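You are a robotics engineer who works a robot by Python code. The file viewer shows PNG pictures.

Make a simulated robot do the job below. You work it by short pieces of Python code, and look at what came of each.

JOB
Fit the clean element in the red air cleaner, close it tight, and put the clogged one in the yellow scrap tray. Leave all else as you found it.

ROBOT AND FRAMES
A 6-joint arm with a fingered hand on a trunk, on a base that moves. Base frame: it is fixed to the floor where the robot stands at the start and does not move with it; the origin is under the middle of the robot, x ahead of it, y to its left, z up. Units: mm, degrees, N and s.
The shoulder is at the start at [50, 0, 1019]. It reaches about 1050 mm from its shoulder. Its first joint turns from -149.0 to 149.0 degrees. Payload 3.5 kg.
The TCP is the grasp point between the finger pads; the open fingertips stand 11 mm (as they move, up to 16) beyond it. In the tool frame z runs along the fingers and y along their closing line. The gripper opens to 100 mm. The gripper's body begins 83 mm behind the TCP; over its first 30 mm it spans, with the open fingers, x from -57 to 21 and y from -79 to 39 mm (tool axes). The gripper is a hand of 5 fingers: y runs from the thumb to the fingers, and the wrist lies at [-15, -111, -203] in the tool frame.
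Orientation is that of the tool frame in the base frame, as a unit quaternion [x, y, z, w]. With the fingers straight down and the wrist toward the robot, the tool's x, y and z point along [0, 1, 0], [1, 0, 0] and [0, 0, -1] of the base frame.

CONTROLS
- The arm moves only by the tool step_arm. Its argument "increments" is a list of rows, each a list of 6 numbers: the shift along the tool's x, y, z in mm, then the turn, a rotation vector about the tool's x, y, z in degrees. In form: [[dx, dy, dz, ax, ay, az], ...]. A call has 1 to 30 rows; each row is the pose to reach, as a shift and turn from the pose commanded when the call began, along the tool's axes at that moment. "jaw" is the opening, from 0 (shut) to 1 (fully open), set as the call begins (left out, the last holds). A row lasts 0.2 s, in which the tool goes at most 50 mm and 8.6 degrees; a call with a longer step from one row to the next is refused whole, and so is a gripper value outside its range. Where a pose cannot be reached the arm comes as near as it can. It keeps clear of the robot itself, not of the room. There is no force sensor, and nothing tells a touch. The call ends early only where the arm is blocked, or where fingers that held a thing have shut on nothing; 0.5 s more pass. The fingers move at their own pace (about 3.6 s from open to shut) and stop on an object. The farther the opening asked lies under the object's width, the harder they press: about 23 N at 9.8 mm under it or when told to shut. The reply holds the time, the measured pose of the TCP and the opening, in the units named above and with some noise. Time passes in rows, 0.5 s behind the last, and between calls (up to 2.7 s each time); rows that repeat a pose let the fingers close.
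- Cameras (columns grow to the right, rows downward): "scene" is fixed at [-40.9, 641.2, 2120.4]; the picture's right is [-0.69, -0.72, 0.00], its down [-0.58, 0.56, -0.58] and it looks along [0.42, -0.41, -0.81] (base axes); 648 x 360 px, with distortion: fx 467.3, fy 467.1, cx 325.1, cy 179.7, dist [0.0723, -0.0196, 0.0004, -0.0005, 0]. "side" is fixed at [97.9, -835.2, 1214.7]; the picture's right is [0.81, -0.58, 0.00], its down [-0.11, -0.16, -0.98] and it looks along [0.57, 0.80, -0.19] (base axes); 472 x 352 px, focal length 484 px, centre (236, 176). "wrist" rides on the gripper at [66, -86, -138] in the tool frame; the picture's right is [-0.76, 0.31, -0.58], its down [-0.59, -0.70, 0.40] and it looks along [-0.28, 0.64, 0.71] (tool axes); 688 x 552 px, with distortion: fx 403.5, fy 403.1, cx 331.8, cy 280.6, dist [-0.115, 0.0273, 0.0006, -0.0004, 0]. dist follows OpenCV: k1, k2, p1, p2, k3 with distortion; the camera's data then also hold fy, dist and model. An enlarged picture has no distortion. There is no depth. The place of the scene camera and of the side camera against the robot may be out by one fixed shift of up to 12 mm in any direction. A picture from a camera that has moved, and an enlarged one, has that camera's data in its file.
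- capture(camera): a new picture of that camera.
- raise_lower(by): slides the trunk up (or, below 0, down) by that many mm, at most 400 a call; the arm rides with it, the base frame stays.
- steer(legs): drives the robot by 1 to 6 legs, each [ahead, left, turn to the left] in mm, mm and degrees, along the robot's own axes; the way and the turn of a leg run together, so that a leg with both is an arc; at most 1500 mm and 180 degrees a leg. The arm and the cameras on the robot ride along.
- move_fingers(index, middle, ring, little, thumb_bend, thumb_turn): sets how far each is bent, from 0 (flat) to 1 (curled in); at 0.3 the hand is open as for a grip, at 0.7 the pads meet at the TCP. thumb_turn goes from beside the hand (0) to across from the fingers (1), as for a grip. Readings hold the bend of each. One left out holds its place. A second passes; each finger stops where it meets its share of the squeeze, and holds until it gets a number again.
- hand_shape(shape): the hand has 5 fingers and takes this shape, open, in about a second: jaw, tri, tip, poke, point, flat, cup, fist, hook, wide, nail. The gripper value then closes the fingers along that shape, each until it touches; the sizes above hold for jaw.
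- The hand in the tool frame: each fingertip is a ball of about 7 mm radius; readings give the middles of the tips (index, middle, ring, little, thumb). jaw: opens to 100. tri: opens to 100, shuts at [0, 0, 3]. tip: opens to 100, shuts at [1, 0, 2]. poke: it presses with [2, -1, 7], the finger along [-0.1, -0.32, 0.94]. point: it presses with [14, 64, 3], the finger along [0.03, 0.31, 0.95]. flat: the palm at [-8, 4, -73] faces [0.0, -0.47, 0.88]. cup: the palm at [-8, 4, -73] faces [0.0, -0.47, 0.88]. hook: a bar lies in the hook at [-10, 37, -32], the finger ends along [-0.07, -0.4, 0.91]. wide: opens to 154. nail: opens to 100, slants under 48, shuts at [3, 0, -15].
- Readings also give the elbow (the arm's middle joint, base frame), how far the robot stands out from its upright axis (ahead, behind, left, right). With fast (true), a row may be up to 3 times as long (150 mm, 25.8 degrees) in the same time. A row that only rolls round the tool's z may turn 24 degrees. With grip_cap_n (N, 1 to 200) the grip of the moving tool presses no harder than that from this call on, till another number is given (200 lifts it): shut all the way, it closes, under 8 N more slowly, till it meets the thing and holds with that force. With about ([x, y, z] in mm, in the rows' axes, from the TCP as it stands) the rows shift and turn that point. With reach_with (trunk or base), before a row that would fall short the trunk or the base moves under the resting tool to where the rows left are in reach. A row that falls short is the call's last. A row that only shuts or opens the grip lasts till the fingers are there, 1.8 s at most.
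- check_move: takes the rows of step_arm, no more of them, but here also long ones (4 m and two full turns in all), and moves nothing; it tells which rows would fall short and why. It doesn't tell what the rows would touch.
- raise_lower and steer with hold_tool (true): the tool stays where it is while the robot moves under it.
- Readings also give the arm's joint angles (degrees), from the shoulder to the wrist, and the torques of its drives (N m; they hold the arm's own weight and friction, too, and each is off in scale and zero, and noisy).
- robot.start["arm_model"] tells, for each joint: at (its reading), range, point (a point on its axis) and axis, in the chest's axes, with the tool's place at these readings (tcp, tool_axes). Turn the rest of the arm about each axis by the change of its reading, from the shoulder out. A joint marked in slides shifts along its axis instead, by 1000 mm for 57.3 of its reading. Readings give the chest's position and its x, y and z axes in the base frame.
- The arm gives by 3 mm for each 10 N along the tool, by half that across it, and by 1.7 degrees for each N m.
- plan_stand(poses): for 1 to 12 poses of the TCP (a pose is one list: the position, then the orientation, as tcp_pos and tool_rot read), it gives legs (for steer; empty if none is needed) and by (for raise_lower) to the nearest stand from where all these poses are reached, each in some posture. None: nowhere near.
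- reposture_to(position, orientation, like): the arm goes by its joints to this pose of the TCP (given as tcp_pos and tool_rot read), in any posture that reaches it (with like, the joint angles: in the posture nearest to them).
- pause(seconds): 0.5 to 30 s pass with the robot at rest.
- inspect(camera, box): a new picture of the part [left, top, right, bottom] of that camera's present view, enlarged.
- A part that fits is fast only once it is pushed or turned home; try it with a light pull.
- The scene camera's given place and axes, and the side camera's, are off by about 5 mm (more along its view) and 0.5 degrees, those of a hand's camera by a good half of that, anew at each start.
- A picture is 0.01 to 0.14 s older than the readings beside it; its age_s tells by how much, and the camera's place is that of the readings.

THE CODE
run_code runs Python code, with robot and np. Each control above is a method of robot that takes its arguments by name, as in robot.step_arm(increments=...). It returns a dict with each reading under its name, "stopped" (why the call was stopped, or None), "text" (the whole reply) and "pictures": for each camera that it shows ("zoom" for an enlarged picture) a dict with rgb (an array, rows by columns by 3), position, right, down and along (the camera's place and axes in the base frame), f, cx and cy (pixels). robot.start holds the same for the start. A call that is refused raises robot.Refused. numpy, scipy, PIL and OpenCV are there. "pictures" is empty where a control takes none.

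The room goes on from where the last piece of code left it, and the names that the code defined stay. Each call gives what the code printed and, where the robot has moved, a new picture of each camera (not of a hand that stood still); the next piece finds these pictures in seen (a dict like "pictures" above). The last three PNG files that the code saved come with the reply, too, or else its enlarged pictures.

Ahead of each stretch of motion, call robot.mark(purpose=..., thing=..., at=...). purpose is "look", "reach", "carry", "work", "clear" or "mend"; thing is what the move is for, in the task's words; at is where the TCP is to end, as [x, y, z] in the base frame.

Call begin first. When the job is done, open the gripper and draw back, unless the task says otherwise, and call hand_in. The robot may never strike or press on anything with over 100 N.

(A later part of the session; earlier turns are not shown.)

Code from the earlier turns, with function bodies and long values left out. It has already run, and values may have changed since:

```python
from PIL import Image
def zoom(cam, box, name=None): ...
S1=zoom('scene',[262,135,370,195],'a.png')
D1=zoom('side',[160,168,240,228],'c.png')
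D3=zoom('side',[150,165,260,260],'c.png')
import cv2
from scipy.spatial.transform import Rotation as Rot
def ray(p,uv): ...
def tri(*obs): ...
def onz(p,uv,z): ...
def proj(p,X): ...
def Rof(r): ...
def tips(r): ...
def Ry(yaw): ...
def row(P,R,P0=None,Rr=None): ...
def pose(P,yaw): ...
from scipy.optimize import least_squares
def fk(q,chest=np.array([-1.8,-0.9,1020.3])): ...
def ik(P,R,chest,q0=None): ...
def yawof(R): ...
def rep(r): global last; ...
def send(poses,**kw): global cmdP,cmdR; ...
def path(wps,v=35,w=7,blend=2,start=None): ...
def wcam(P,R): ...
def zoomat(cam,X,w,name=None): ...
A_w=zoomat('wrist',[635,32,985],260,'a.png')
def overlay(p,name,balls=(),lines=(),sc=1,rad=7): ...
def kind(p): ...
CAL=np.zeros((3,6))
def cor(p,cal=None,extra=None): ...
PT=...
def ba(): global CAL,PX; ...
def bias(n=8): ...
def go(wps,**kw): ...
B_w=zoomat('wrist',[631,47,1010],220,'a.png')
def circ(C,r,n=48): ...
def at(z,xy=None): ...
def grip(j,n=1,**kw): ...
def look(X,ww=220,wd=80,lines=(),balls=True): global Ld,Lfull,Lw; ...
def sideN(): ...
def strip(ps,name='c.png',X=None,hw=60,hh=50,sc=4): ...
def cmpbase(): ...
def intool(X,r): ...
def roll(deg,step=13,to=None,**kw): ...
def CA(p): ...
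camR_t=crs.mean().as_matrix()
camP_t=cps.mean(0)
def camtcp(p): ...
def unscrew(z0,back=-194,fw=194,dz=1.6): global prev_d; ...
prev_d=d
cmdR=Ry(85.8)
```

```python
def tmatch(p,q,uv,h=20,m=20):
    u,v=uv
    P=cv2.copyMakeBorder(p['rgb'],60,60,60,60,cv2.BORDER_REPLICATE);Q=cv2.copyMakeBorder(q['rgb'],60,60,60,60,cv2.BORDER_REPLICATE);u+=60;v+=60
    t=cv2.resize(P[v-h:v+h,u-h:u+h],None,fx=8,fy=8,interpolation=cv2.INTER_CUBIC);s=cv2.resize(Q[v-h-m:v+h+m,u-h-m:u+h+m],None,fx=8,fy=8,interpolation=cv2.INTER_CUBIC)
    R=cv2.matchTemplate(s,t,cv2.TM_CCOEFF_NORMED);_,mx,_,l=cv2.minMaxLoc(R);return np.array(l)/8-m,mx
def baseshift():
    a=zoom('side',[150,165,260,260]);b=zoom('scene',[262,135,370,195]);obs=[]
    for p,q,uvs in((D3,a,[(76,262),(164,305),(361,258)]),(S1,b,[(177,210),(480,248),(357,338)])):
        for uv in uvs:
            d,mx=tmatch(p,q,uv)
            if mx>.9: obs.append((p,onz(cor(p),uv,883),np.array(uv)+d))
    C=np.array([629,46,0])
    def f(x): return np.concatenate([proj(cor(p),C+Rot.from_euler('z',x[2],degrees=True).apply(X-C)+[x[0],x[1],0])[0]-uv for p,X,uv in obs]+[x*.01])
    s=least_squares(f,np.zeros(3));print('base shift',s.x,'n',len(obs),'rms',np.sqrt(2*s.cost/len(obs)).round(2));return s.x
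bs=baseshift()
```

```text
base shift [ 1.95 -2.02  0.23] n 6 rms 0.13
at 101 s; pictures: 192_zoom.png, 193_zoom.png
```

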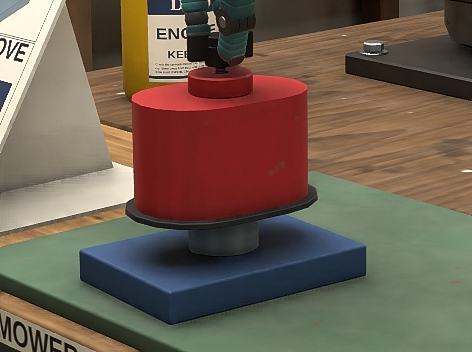

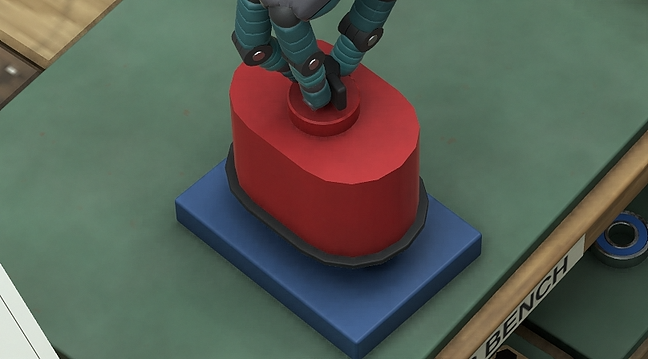

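```python
NX=np.array([630.9,44.4])
def toolcam(p):
    """picture with its camera pose expressed in the tool frame (no reading noise), calibrated"""
    q=dict(p);c=CAL[2];q['position']=camP_t+camR_t@c[:3];B=camR_t@Rot.from_rotvec(np.radians(c[3:])).as_matrix()
    q['right'],q['down'],q['along']=B.T;return q
def unscrew(z0,back=-194,fw=194,dz=1.6,cap=14):
    global prev_d,Wo1,Wo2
    r=grip(0.5,1);Wo1=zoom('wrist',[230,290,390,418])
    r=roll(back,step=22,to=at(z0));Wo2=zoom('wrist',[230,290,390,418])
    r=grip(0,1,grip_cap_n=cap)
    r=roll(fw,step=16,to=at(z0+dz))
    w,d=look(at(1010),balls=False)
    strip([prev_d,d],'b.png');prev_d=d
    Image.fromarray(np.hstack([Wo1['rgb'],Wo2['rgb']])).save('c.png');return w,d
K_w,K_d=unscrew(1015.0,back=-180,fw=177,dz=1.5)
```

```text
t 103.2 stop None tcp [628.7, 43.5, 1017.6] cmd [ 629.9   45.3 1015.8] yaw 78.7 zax [ 0.11 -0.01] open 52.3 bend [0.5, 0.5, 0.94, 0.96, 0.5, 1.0]
   tips [[7.7, 32.4, 4.1], [-9.0, 32.6, 3.7], [-23.5, -17.8, -41.1], [-32.5, -16.1, -49.4], [0.0, -32.7, 3.0]] 
   q [6.5, 92.1, 0.0, 7.3, 36.9, -88.7, -84.9] tq [-0.07, 18.39, -0.01, 1.34, 0.69, 0.15, 0.0] chest [-30.3, 0.7, 1198.2]
t 105.6 stop None tcp [630.6, 43.1, 1017.3] cmd [ 630.9   44.4 1015. ] yaw -101.1 zax [0.24 0.09] open 52.9 bend [0.49, 0.5, 0.94, 0.96, 0.5, 1.0]
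   tips [[7.7, 32.4, 4.1], [-9.0, 32.6, 3.7], [-23.5, -17.8, -41.1], [-32.5, -16.1, -49.4], [0.0, -32.7, 3.0]] 
   q [-14.0, 91.9, 0.0, 9.0, -34.5, -106.3, 109.5] tq [0.18, 19.08, -0.1, 0.27, -0.72, -0.17, -0.01] chest [-30.4, 0.4, 1197.6]
t 108.5 stop None tcp [630.9, 43.5, 1017.0] cmd [ 630.9   44.4 1015. ] yaw -101.1 zax [ 0.23 -0.02] open 11.1 bend [0.67, 0.68, 0.97, 1.0, 0.64, 1.0]
   tips [[8.5, 11.3, 3.8], [-8.8, 11.7, 3.3], [-23.6, -17.5, -46.6], [-31.0, -17.4, -55.2], [-0.4, -15.5, 3.2]] 
   q [-14.0, 91.9, 0.0, 9.0, -34.5, -106.4, 109.5] tq [0.29, 19.22, -0.03, 1.05, -0.97, -0.2, 0.01] chest [-30.4, 0.5, 1197.6]
t 111.5 stop None tcp [630.6, 43.7, 1016.0] cmd [ 630.9   44.4 1016.5] yaw 75.4 zax [ 0.11 -0.01] open 7.8 bend [0.67, 0.68, 1.0, 1.0, 0.65, 1.0]
   tips [[8.6, 10.1, 3.3], [-9.8, 9.8, 3.6], [-22.9, -20.4, -54.5], [-32.0, -16.9, -62.6], [0.0, -13.2, 3.2]] 
   q [6.6, 92.1, 0.0, 6.9, 36.8, -86.7, -82.5] tq [1.38, 20.44, -0.03, 0.19, 0.83, -0.08, -0.01] chest [-30.0, 0.2, 1197.6]
at 111 s; pictures: scene, wrist, side, a.png, b.png, c.png
```

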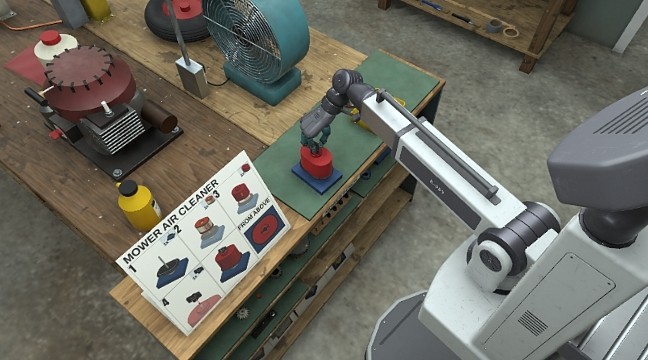

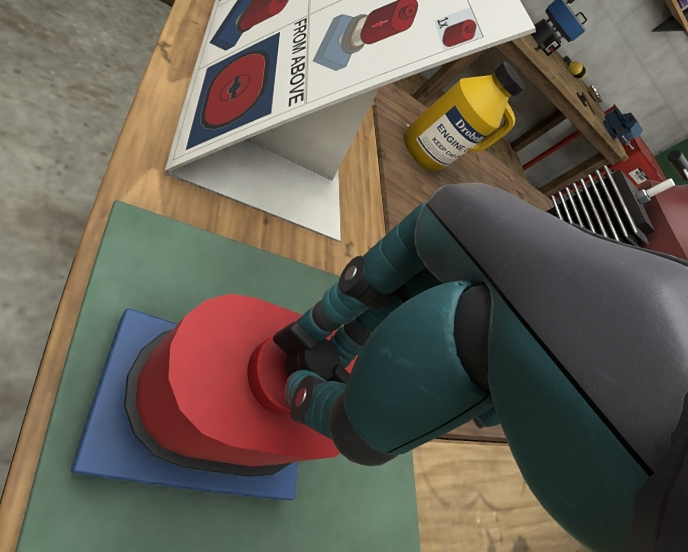

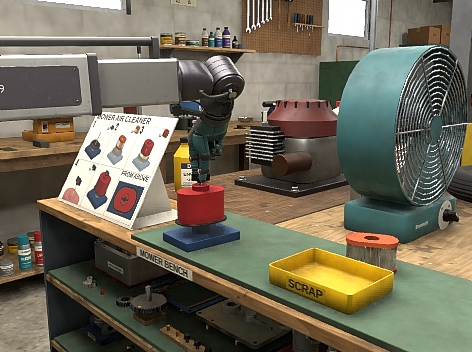

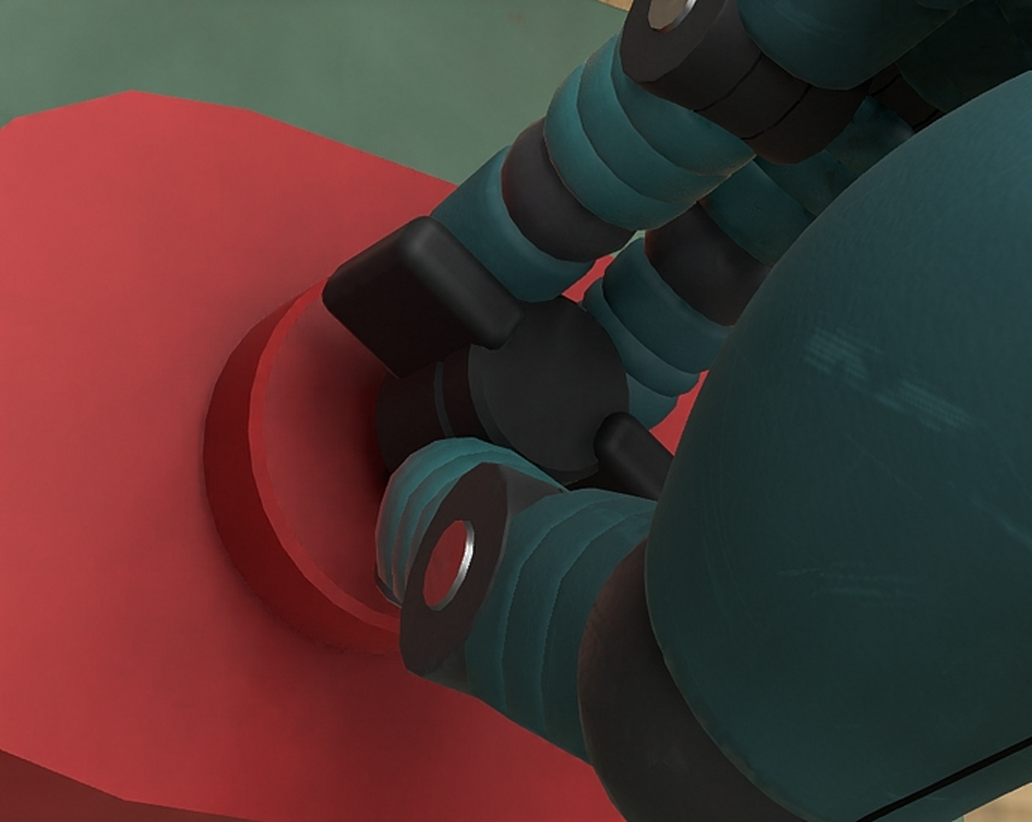

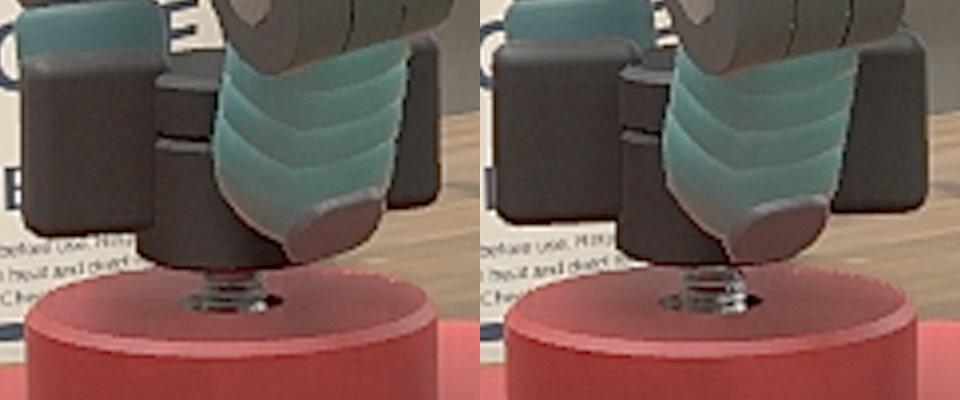

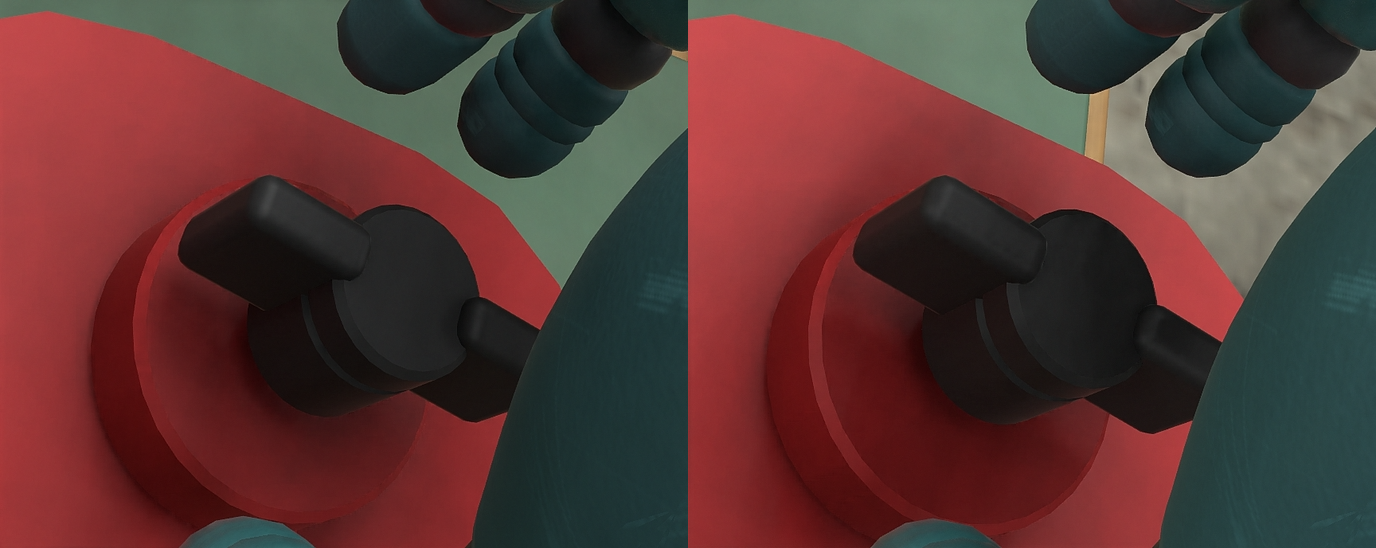

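```python
K_w,K_d=unscrew(1015.5,back=-189,fw=191,dz=1.7)
```

```text
t 113.4 stop None tcp [630.4, 42.7, 1017.5] cmd [ 630.9   44.4 1016.5] yaw 75.4 zax [0.01 0.11] open 51.6 bend [0.5, 0.5, 0.94, 0.96, 0.5, 1.0]
   tips [[8.8, 32.4, 4.3], [-10.1, 30.9, 4.2], [-24.3, -17.5, -41.4], [-33.3, -15.9, -49.7], [-0.1, -33.4, 2.9]] 
   q [6.6, 92.2, 0.0, 7.0, 36.8, -87.0, -82.3] tq [0.1, 18.06, 0.05, 1.67, 0.69, 0.19, -0.01] chest [-30.6, -0.0, 1197.6]
t 116.1 stop None tcp [630.1, 42.6, 1016.9] cmd [ 630.9   44.4 1015.5] yaw -113.2 zax [ 0.07 -0.25] open 51.5 bend [0.5, 0.5, 0.94, 0.96, 0.5, 1.0]
   tips [[8.8, 32.4, 4.3], [-10.1, 30.9, 4.2], [-24.3, -17.5, -41.4], [-33.4, -16.3, -49.4], [-0.1, -33.4, 2.9]] 
   q [-13.2, 91.9, 0.0, 10.3, -31.8, -112.6, 119.5] tq [-0.26, 18.91, -0.02, 1.32, -0.79, -0.34, 0.01] chest [-30.5, 0.4, 1197.6]
t 118.6 stop None tcp [631.8, 42.7, 1017.3] cmd [ 630.9   44.4 1015.5] yaw -113.2 zax [-0.18 -0.31] open 7.4 bend [0.69, 0.68, 0.97, 1.0, 0.65, 1.0]
   tips [[9.0, 9.2, 3.5], [-9.8, 9.3, 3.5], [-23.7, -18.1, -46.4], [-30.6, -17.2, -55.6], [1.1, -14.8, 3.4]] 
   q [-13.2, 91.9, 0.0, 10.3, -31.8, -112.7, 119.4] tq [-0.08, 19.01, -0.1, 0.19, -0.63, -0.47, 0.0] chest [-30.3, 0.4, 1197.6]
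t 121.6 stop None tcp [630.5, 44.2, 1018.9] cmd [ 630.9   44.4 1017.2] yaw 77.6 zax [ 0.33 -0.15] open 8.1 bend [0.67, 0.68, 1.0, 1.0, 0.65, 1.0]
   tips [[8.6, 9.9, 3.3], [-9.8, 9.3, 3.5], [-23.5, -18.9, -55.3], [-32.2, -16.4, -63.6], [-0.6, -14.4, 2.5]] 
   q [6.5, 92.3, 0.0, 7.2, 36.7, -88.0, -84.1] tq [0.9, 18.8, -0.06, -0.56, 0.21, 0.09, 0.03] chest [-30.4, 0.3, 1197.6]
at 122 s; pictures: scene, wrist, side, a.png, b.png, c.png
```

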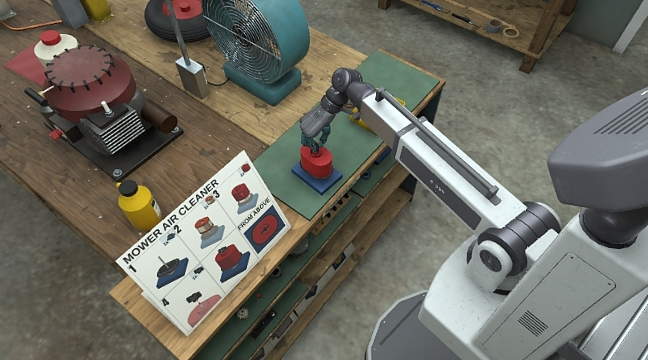

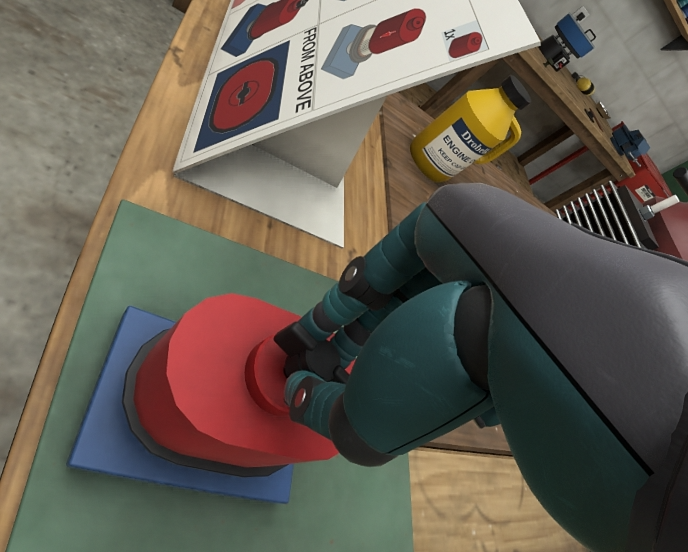

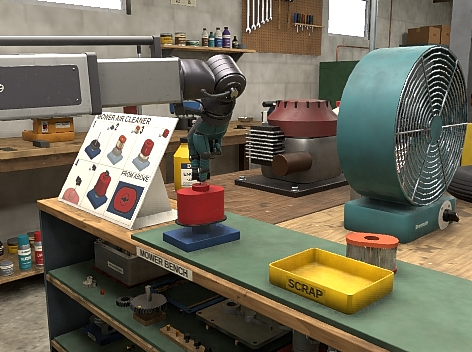

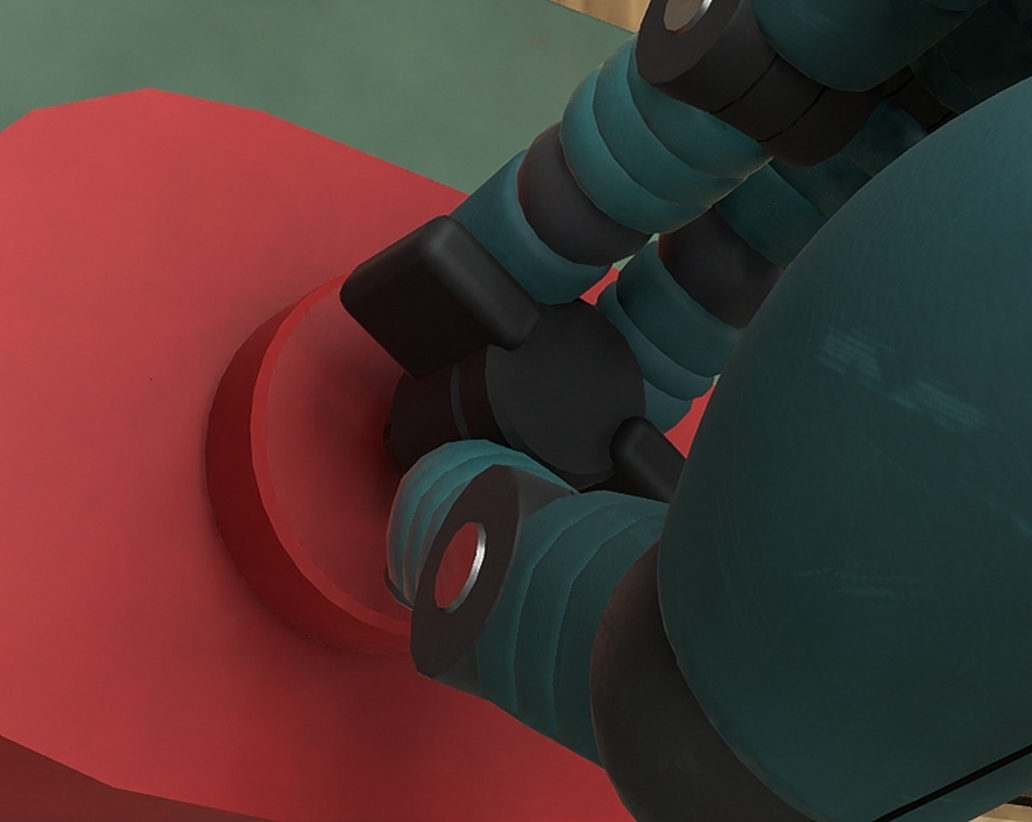

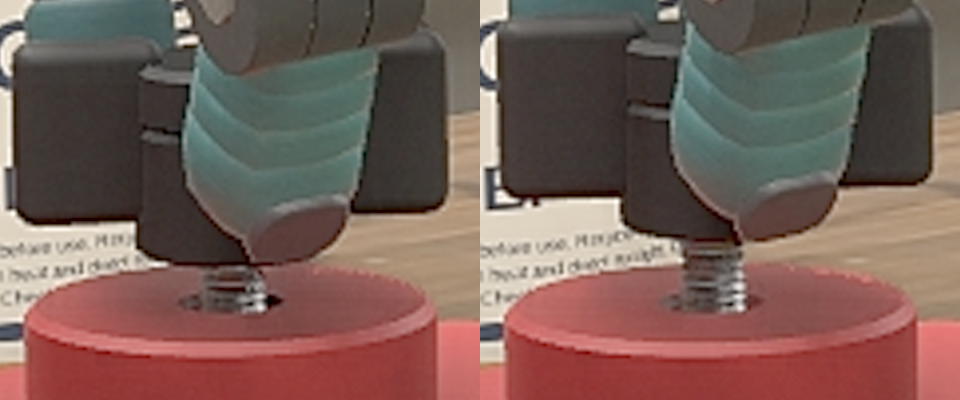

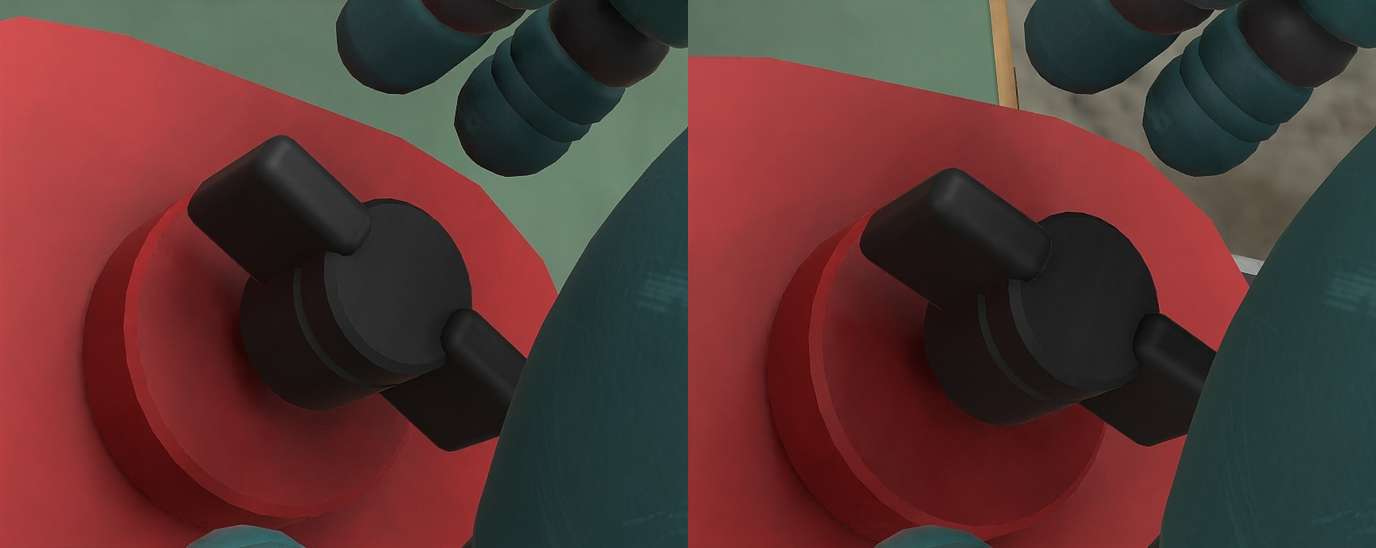

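```python
NUTFREE_w=zoom('wrist',[230,290,390,418]);NUTFREE_d=K_d
PT['b2']=[(S1,(481,260),3),(D3,(164,323),2)]
PT['b3']=[(D3,(362,274),2)]
del PT['b3']
def zat(p,uv,xy):
    o,d=ray(cor(p),uv);t=np.dot(np.array(xy)-o[:2],d[:2])/np.dot(d[:2],d[:2]);return (o+t*d)[2]
print('mat',zat(D3,(164,323.5),PX['c2'][:2]),zat(D3,(362,274.5),PX['c3'][:2]),zat(D3,(77,279),PX['c1'][:2]))
print('boss top',zat(D1,(233,108.5),[620,30]),'cover top',zat(D1,(233,137),[620,30]),'nut top',zat(D1,(237,49),[629,46.5]))
del PT['b2']
NP=np.array([612,-108.])
wps=[(at(1025),78,6),(at(1040),70,12),(at(1035,[622,-35]),60),(at(975,NP),50),(at(897,NP),50,25)]
ps=path(wps,v=30,blend=1.5);print(len(ps));print(np.array([p[0] for p in ps]))
print(robot.check_move(increments=[row(*p) for p in ps])['text'])
Image.fromarray(NUTFREE_w['rgb']).save('a.png')
```

```text
mat 872.9471337751356 872.9463485767395 873.5044538481075
boss top 997.7120063475395 cover top 987.1310552499372 nut top 1016.0797156367039
14
[[ 630.9    44.4  1019.  ]
 [ 630.9    44.4  1024.54]
 [ 630.81   43.63 1033.49]
 [ 629.36   30.65 1038.58]
 [ 626.41    4.38 1037.48]
 [ 623.33  -22.91 1034.85]
 [ 620.32  -47.17 1024.51]
 [ 617.38  -68.73 1007.28]
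 [ 614.45  -90.14  989.68]
 [ 612.41 -104.98  970.35]
 [ 612.   -108.    947.92]
 [ 612.   -108.    924.7 ]
 [ 612.   -108.    904.51]
 [ 612.   -108.    897.  ]]
every row is in reach
fingertips at the last pose, as now bent (base frame): [[611.0, -96.0, 896.0], [623.0, -108.0, 895.0], [616.0, -138.0, 954.0], [624.0, -143.0, 962.0], [602.0, -120.0, 896.0]]
at 122 s; pictures: scene, wrist, side, a.png
```

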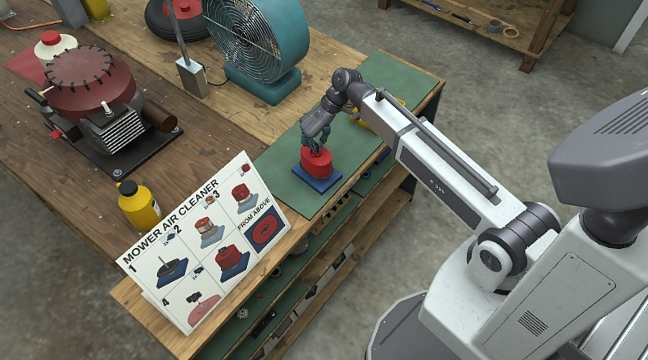

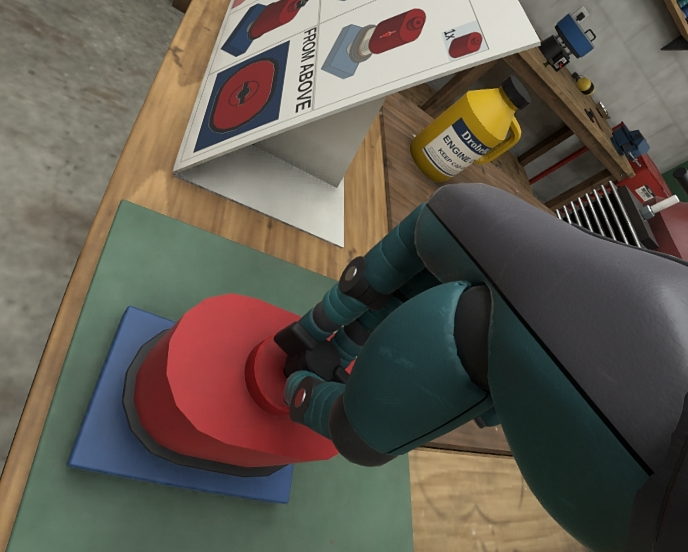

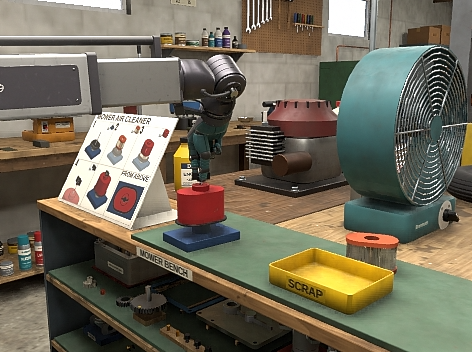

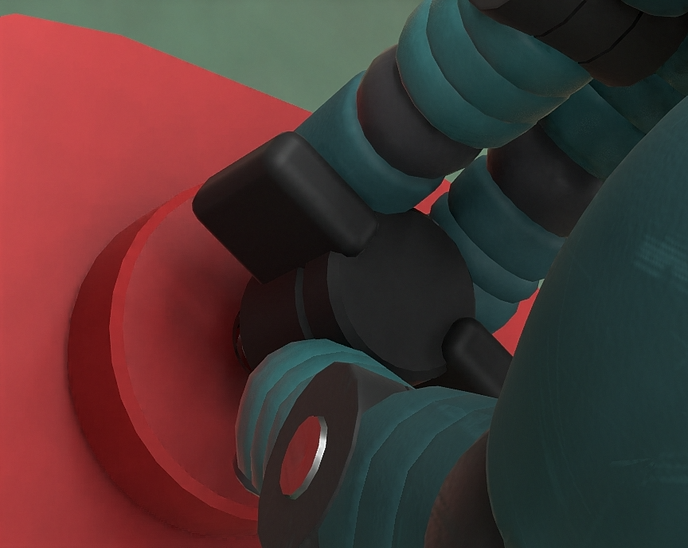

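```python
robot.mark(purpose='carry',thing='wing nut',at=at(885,NP).tolist())
r=send([(at(1020),Ry(78)),(at(1025),Ry(77)),(at(1034),Ry(73))])
M_w,M_d=look(at(1010),balls=False);M_r=r;NUTUP_w=zoom('wrist',[230,290,390,418])
strip([prev_d,M_d],'b.png',hh=80);bs=baseshift()
```

```text
t 122.6 stop None tcp [630.9, 42.9, 1036.5] cmd [ 630.9   44.4 1034. ] yaw 72.6 zax [-0.17  0.37] open 7.3 bend [0.68, 0.69, 1.0, 1.0, 0.65, 1.0]
   tips [[8.6, 9.9, 3.3], [-9.8, 9.3, 3.5], [-23.5, -18.9, -55.3], [-32.2, -16.4, -63.6], [-0.6, -14.8, 2.7]] 
   q [6.7, 93.8, 0.0, 6.8, 36.6, -86.9, -79.1] tq [0.2, 17.63, 0.04, 2.17, 0.77, 0.15, 0.01] chest [-30.6, -0.0, 1197.6]
base shift [ 1.83 -2.06  0.26] n 6 rms 0.14
at 123 s; pictures: scene, wrist, side, a.png, b.png
```

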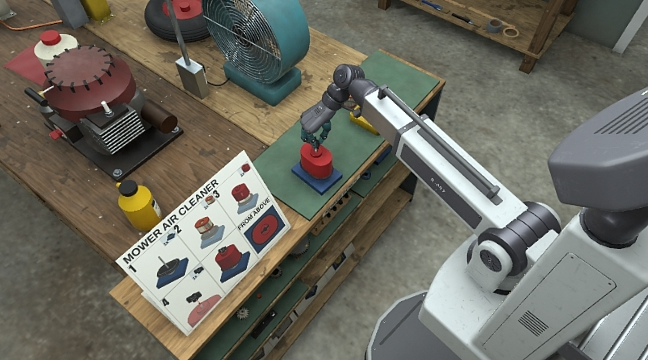

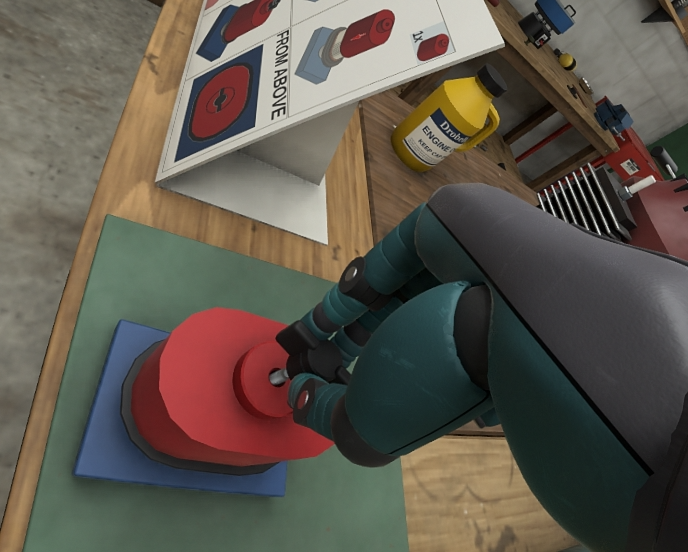

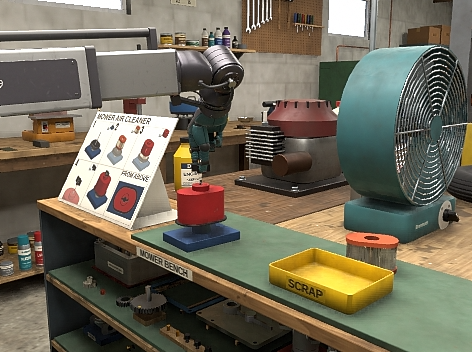

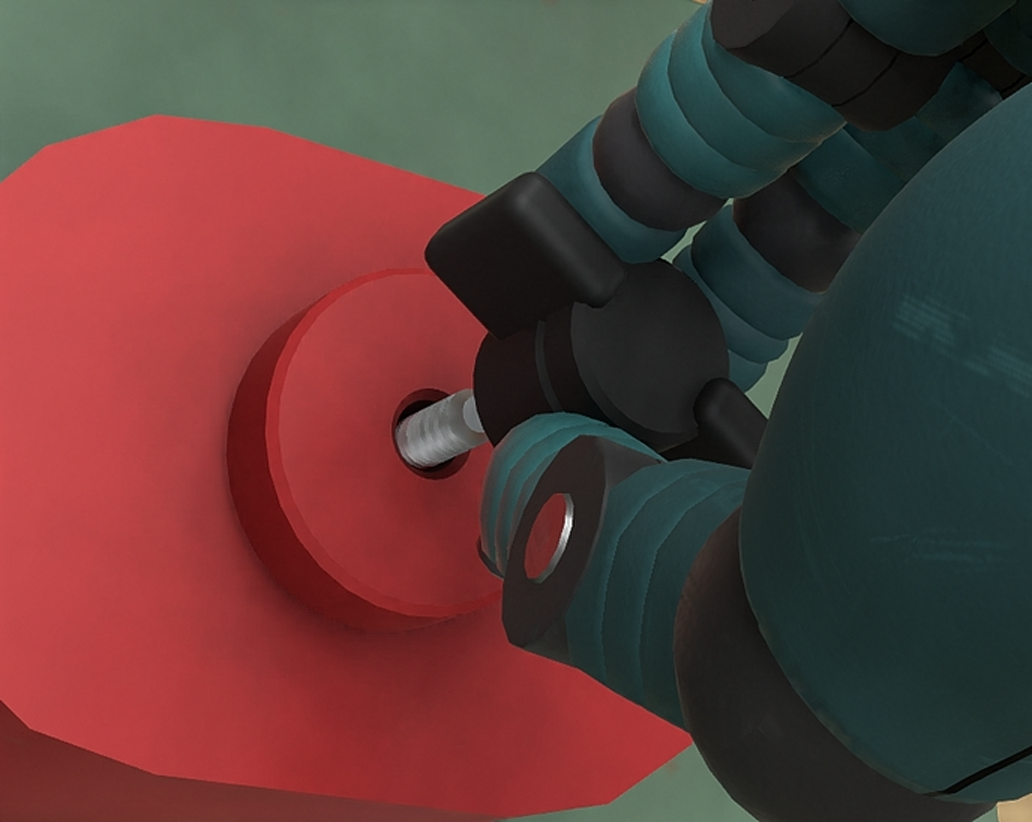

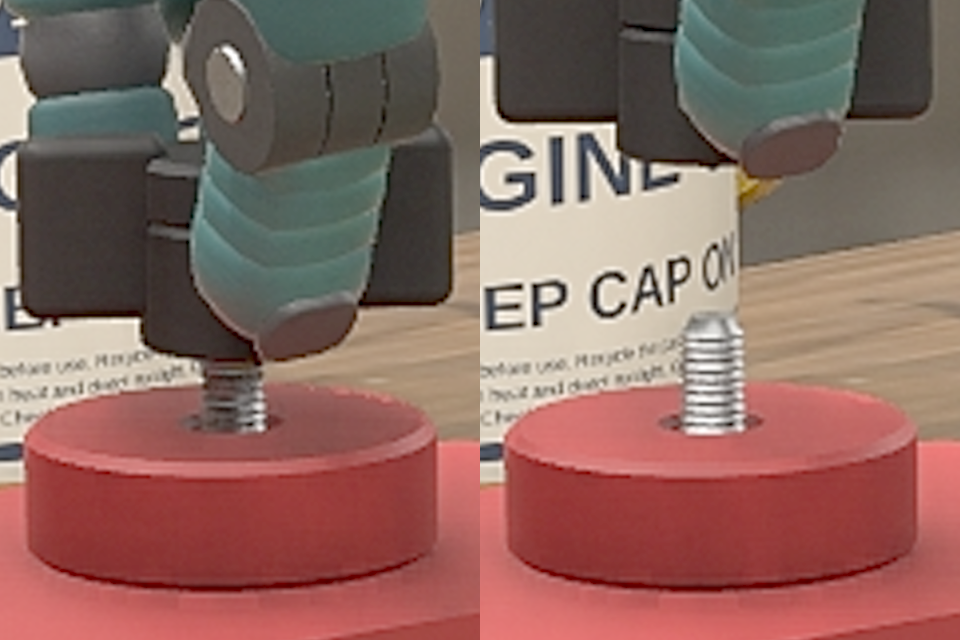

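```python
r=go([(at(1037,[622,-35]),60),(at(975,NP),50),(at(893,NP),50,25)],v=32,blend=1.5)
w,d=look(at(880,NP),balls=False);x=zoom('wrist',[230,290,390,418])
Image.fromarray(np.hstack([(255*(p['rgb'][60:480,160:560]/255.)**.6).astype(np.uint8) for p in (NUTFREE_w,NUTUP_w,x)])).save('a.png')
STUD_d=zoom('side',[160,168,240,228]);STUD_s=zoom('scene',[262,135,370,195],'c.png')
```

```text
t 125.4 stop None tcp [610.6, -109.7, 895.1] cmd [ 612. -108.  893.] yaw 50.1 zax [0. 0.] open 7.2 bend [0.68, 0.69, 1.0, 1.0, 0.65, 1.0]
   tips [[8.6, 9.9, 3.3], [-10.3, 8.2, 3.7], [-23.5, -18.9, -55.3], [-32.2, -16.4, -63.6], [-0.2, -14.3, 3.3]] 
   q [21.1, 79.9, 0.0, 5.6, 37.2, -70.8, -80.8] tq [-0.31, 17.82, 0.0, -4.85, 0.6, 0.2, 0.02] chest [-30.6, -0.4, 1198.2]
at 125 s; pictures: scene, wrist, side, b.png, a.png, c.png
```

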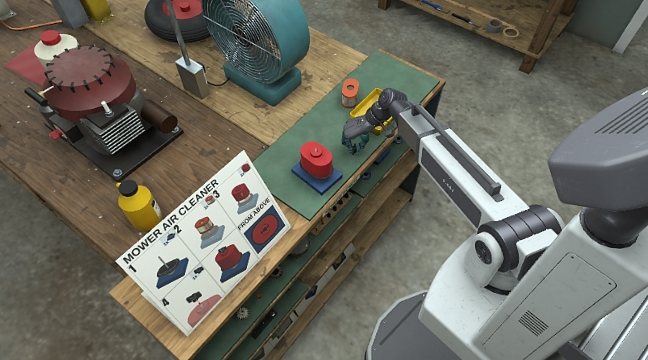

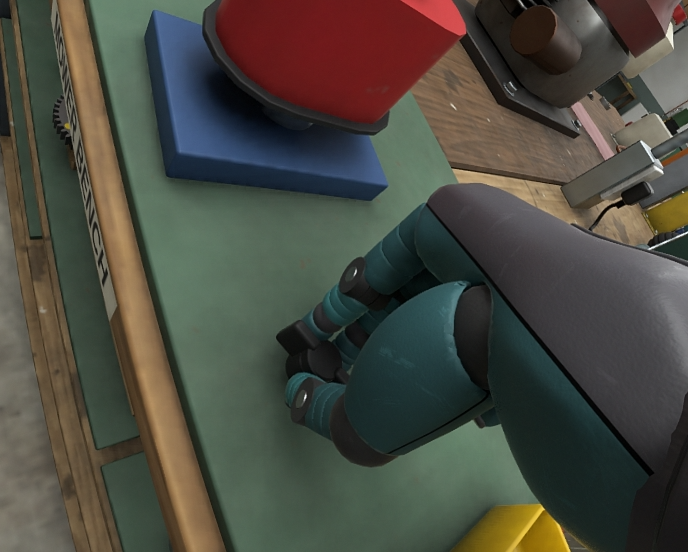

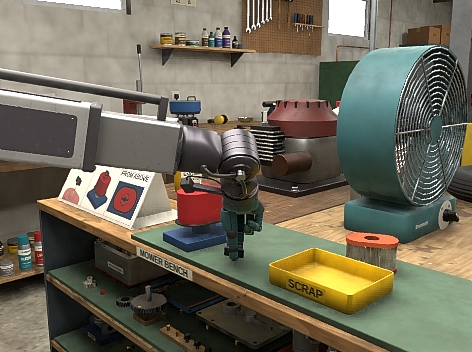

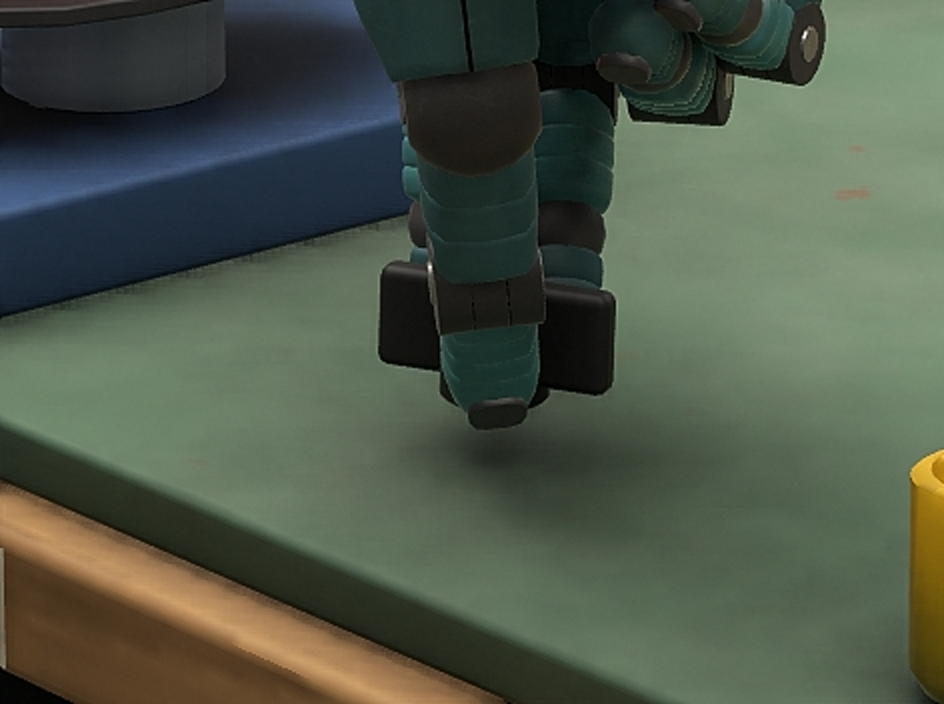

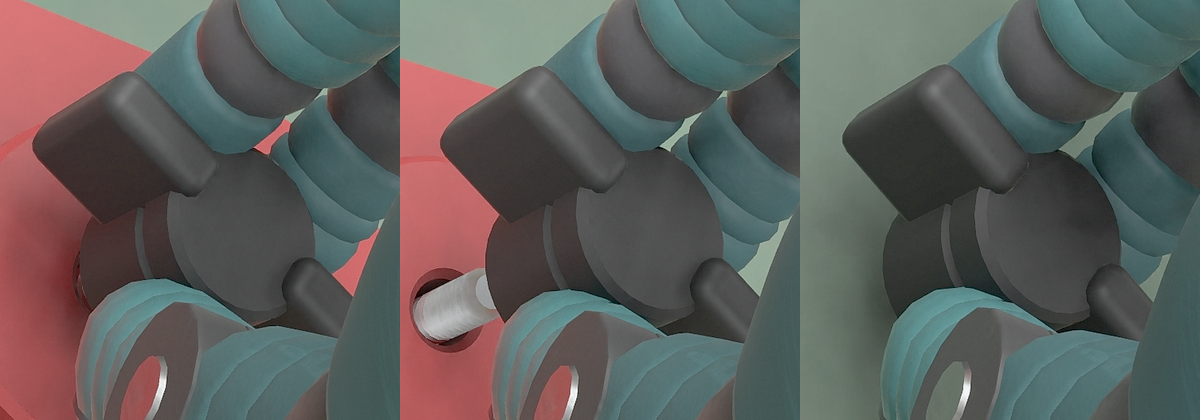

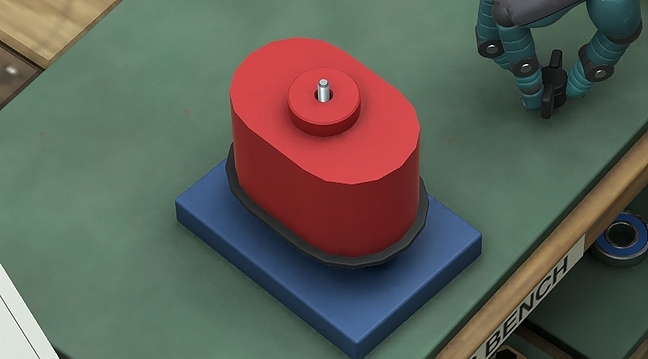

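```python
r=send([(at(888,NP),cmdR),(at(885,NP),cmdR),(at(883.6,NP),cmdR)])
r=grip(0.36,1)
w,d=look(at(880,NP),balls=False);NUTDOWN_w=zoom('wrist',[230,290,390,418]);NUTDOWN_r=r
for uv in [(210,97),(320,102),(410,145),(111,130),(652,311),(724,384),(22,588),(122,679)]:
    X=onz(cor(B_w),np.array(uv)/1.5,987.1);print(uv,X,X[:2]-PX['nut'][:2])
for uv in [(245,153),(298,153),(343,173),(191,175),(143,221),(117,276),(114,341),(137,398),(183,437),(320,511),(383,528),(441,513)]:
    X=onz(cor(A_w),uv,987.1);print(uv,X,X[:2]-PX['nut'][:2])
```

```text
t 126.4 stop None tcp [610.5, -108.4, 886.3] cmd [ 612.  -108.   883.6] yaw 50.1 zax [0. 0.] open 7.2 bend [0.68, 0.69, 1.0, 1.0, 0.65, 1.0]
   tips [[8.6, 9.9, 3.3], [-10.3, 8.2, 3.7], [-23.5, -18.9, -55.3], [-32.2, -16.4, -63.6], [-0.2, -14.3, 3.3]] 
   q [21.0, 79.0, 0.0, 5.7, 37.4, -70.0, -81.4] tq [0.45, 17.92, -0.01, -4.51, 0.65, 0.09, -0.02] chest [-30.6, -0.4, 1198.2]
t 128.2 stop None tcp [610.6, -108.8, 886.5] cmd [ 612.  -108.   883.6] yaw 50.1 zax [0. 0.] open 36.1 bend [0.56, 0.55, 0.94, 0.96, 0.56, 1.0]
   tips [[8.2, 25.0, 4.2], [-9.7, 25.7, 3.8], [-23.9, -16.9, -40.9], [-32.7, -15.7, -49.0], [0.5, -26.0, 3.3]] 
   q [21.1, 79.1, 0.0, 5.7, 37.3, -70.1, -81.4] tq [-0.07, 17.41, 0.02, -4.49, 0.66, 0.16, -0.01] chest [-30.6, -0.4, 1198.2]
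(210, 97) [674.24  24.5  987.1 ] [ 44.67 -23.06]
(320, 102) [663.03  16.08 987.1 ] [ 33.47 -31.48]
(410, 145) [650.57  13.3  987.1 ] [ 21.01 -34.26]
(111, 130) [681.08  35.38 987.1 ] [ 51.52 -12.18]
(652, 311) [611.11  11.49 987.1 ] [-18.46 -36.07]
(724, 384) [597.27  13.87 987.1 ] [-32.29 -33.69]
(22, 588) [660.99  81.55 987.1 ] [31.43 33.99]
(122, 679) [647.46  83.84 987.1 ] [17.9  36.28]
(245, 153) [675.17  24.09 987.1 ] [ 45.61 -23.46]
(298, 153) [664.11  16.26 987.1 ] [ 34.55 -31.3 ]
(343, 173) [651.14  13.74 987.1 ] [ 21.58 -33.81]
(191, 175) [682.48  35.98 987.1 ] [ 52.92 -11.57]
(143, 221) [684.7   50.71 987.1 ] [55.14  3.16]
(117, 276) [681.66  63.45 987.1 ] [52.1  15.89]
(114, 341) [673.47  74.74 987.1 ] [43.91 27.19]
(137, 398) [662.03  81.81 987.1 ] [32.47 34.25]
(183, 437) [648.66  83.74 987.1 ] [19.1  36.18]
(320, 511) [612.07  82.69 987.1 ] [-17.49  35.13]
(383, 528) [596.01  79.2  987.1 ] [-33.55  31.64]
(441, 513) [583.81  70.18 987.1 ] [-45.75  22.63]
at 128 s; pictures: scene, wrist, side, a.png, b.png
```

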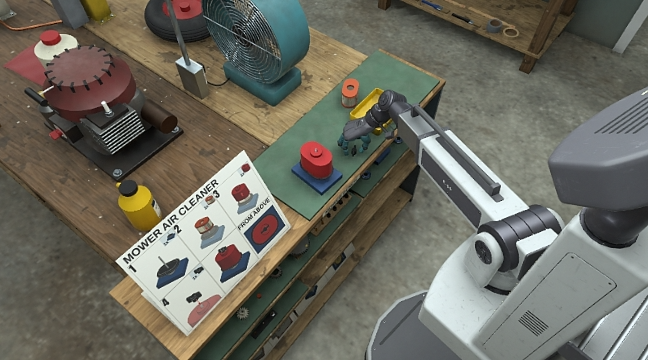

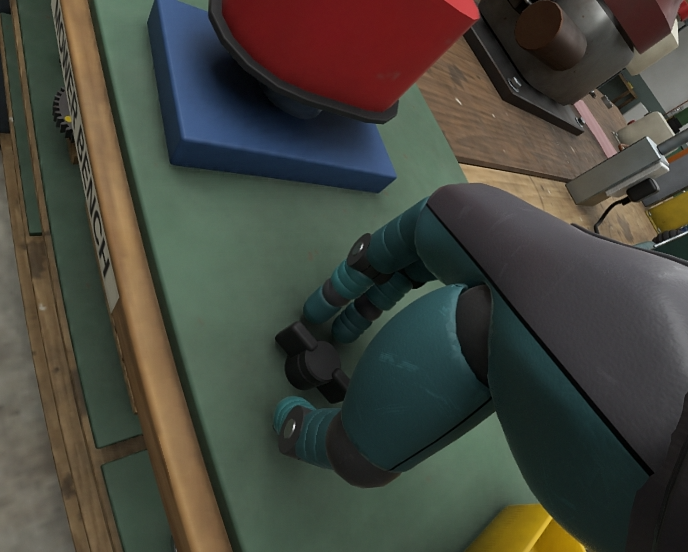

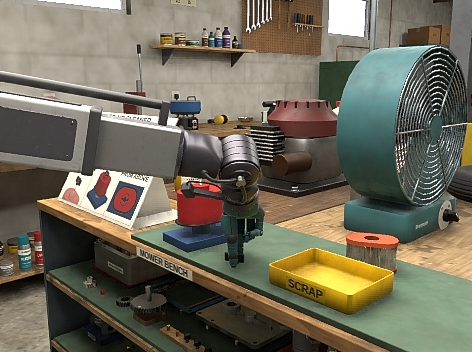

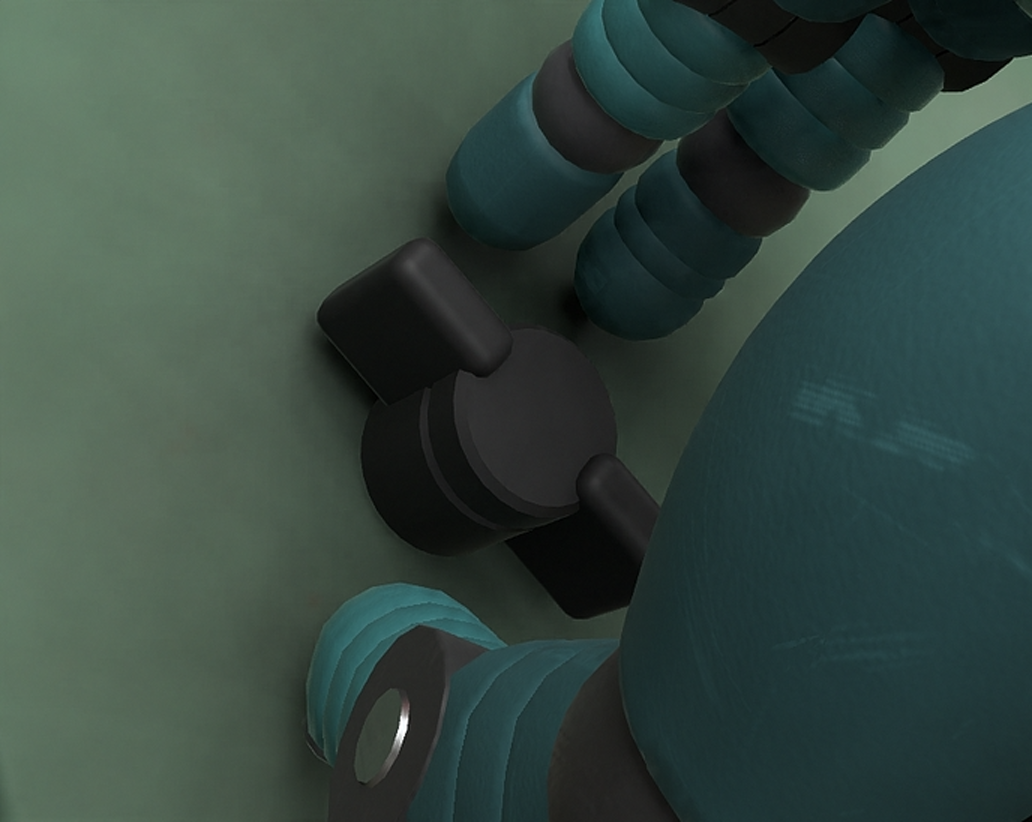

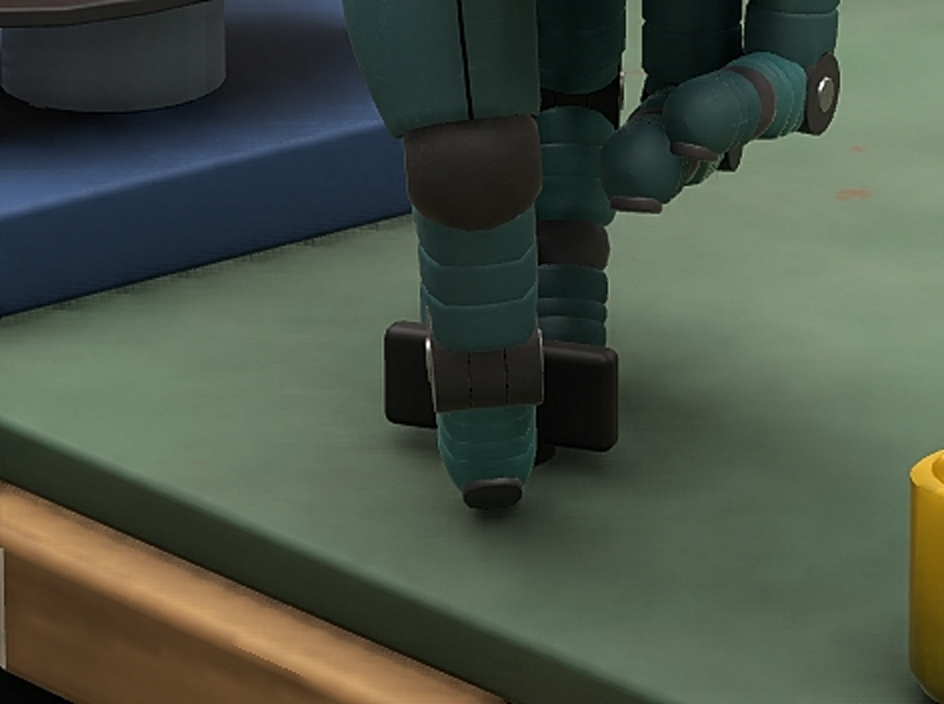

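```python
robot.mark(purpose='reach',thing='red cover of the air cleaner',at=at(973).tolist())
YC=-87.3
wps=[(at(915,NP),46,20),(at(1000,[618,-75]),-15),(at(1034,[625,-10]),-60),(at(1030),YC),(at(1002),YC,16)]
ps=path(wps,v=30,w=8.3,blend=2);print(len(ps),robot.check_move(increments=[row(*p) for p in ps])['text'])
r=send(ps,jaw=0.93)
def stad(R,h,z=0,n=8):
    a=np.linspace(-np.pi/2,np.pi/2,n+1);p=np.stack([h+R*np.cos(a),R*np.sin(a),0*a+z],1);q=p*[-1,-1,1];return np.vstack([p,q,p[:1]])
def place(L,xy,yaw,z=0): return Rot.from_euler('z',yaw,degrees=True).apply(L)+np.r_[xy,z]
ST=np.array([630.6,43.5])
w,d=look(at(985),ww=330,wd=110,lines=[place(stad(35.3,19.3),ST,2.7,987.1)])
```

```text
22 every row is in reach
fingertips at the last pose, as now bent (base frame): [[639.0, 19.0, 1000.0], [622.0, 18.0, 1000.0], [606.0, 59.0, 1045.0], [597.0, 58.0, 1053.0], [629.0, 69.0, 1001.0]]
t 133.0 stop None tcp [630.4, 41.4, 1005.2] cmd [ 630.9   44.4 1002. ] yaw -87.8 zax [-0.11 -0.12] open 93.3 bend [0.33, 0.33, 0.94, 0.96, 0.33, 0.98]
   tips [[7.9, 51.9, 0.2], [-8.2, 52.9, 3.4], [-23.9, -16.9, -40.9], [-32.7, -15.7, -49.0], [-0.2, -53.2, 3.5]] 
   q [-14.5, 90.8, 0.0, 7.5, -36.5, -98.1, 99.3] tq [-0.4, 18.01, 0.03, 0.33, -0.9, -0.08, 0.01] chest [-31.8, 1.2, 1198.9]
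at 133 s; pictures: scene, wrist, side, a.png, b.png
```

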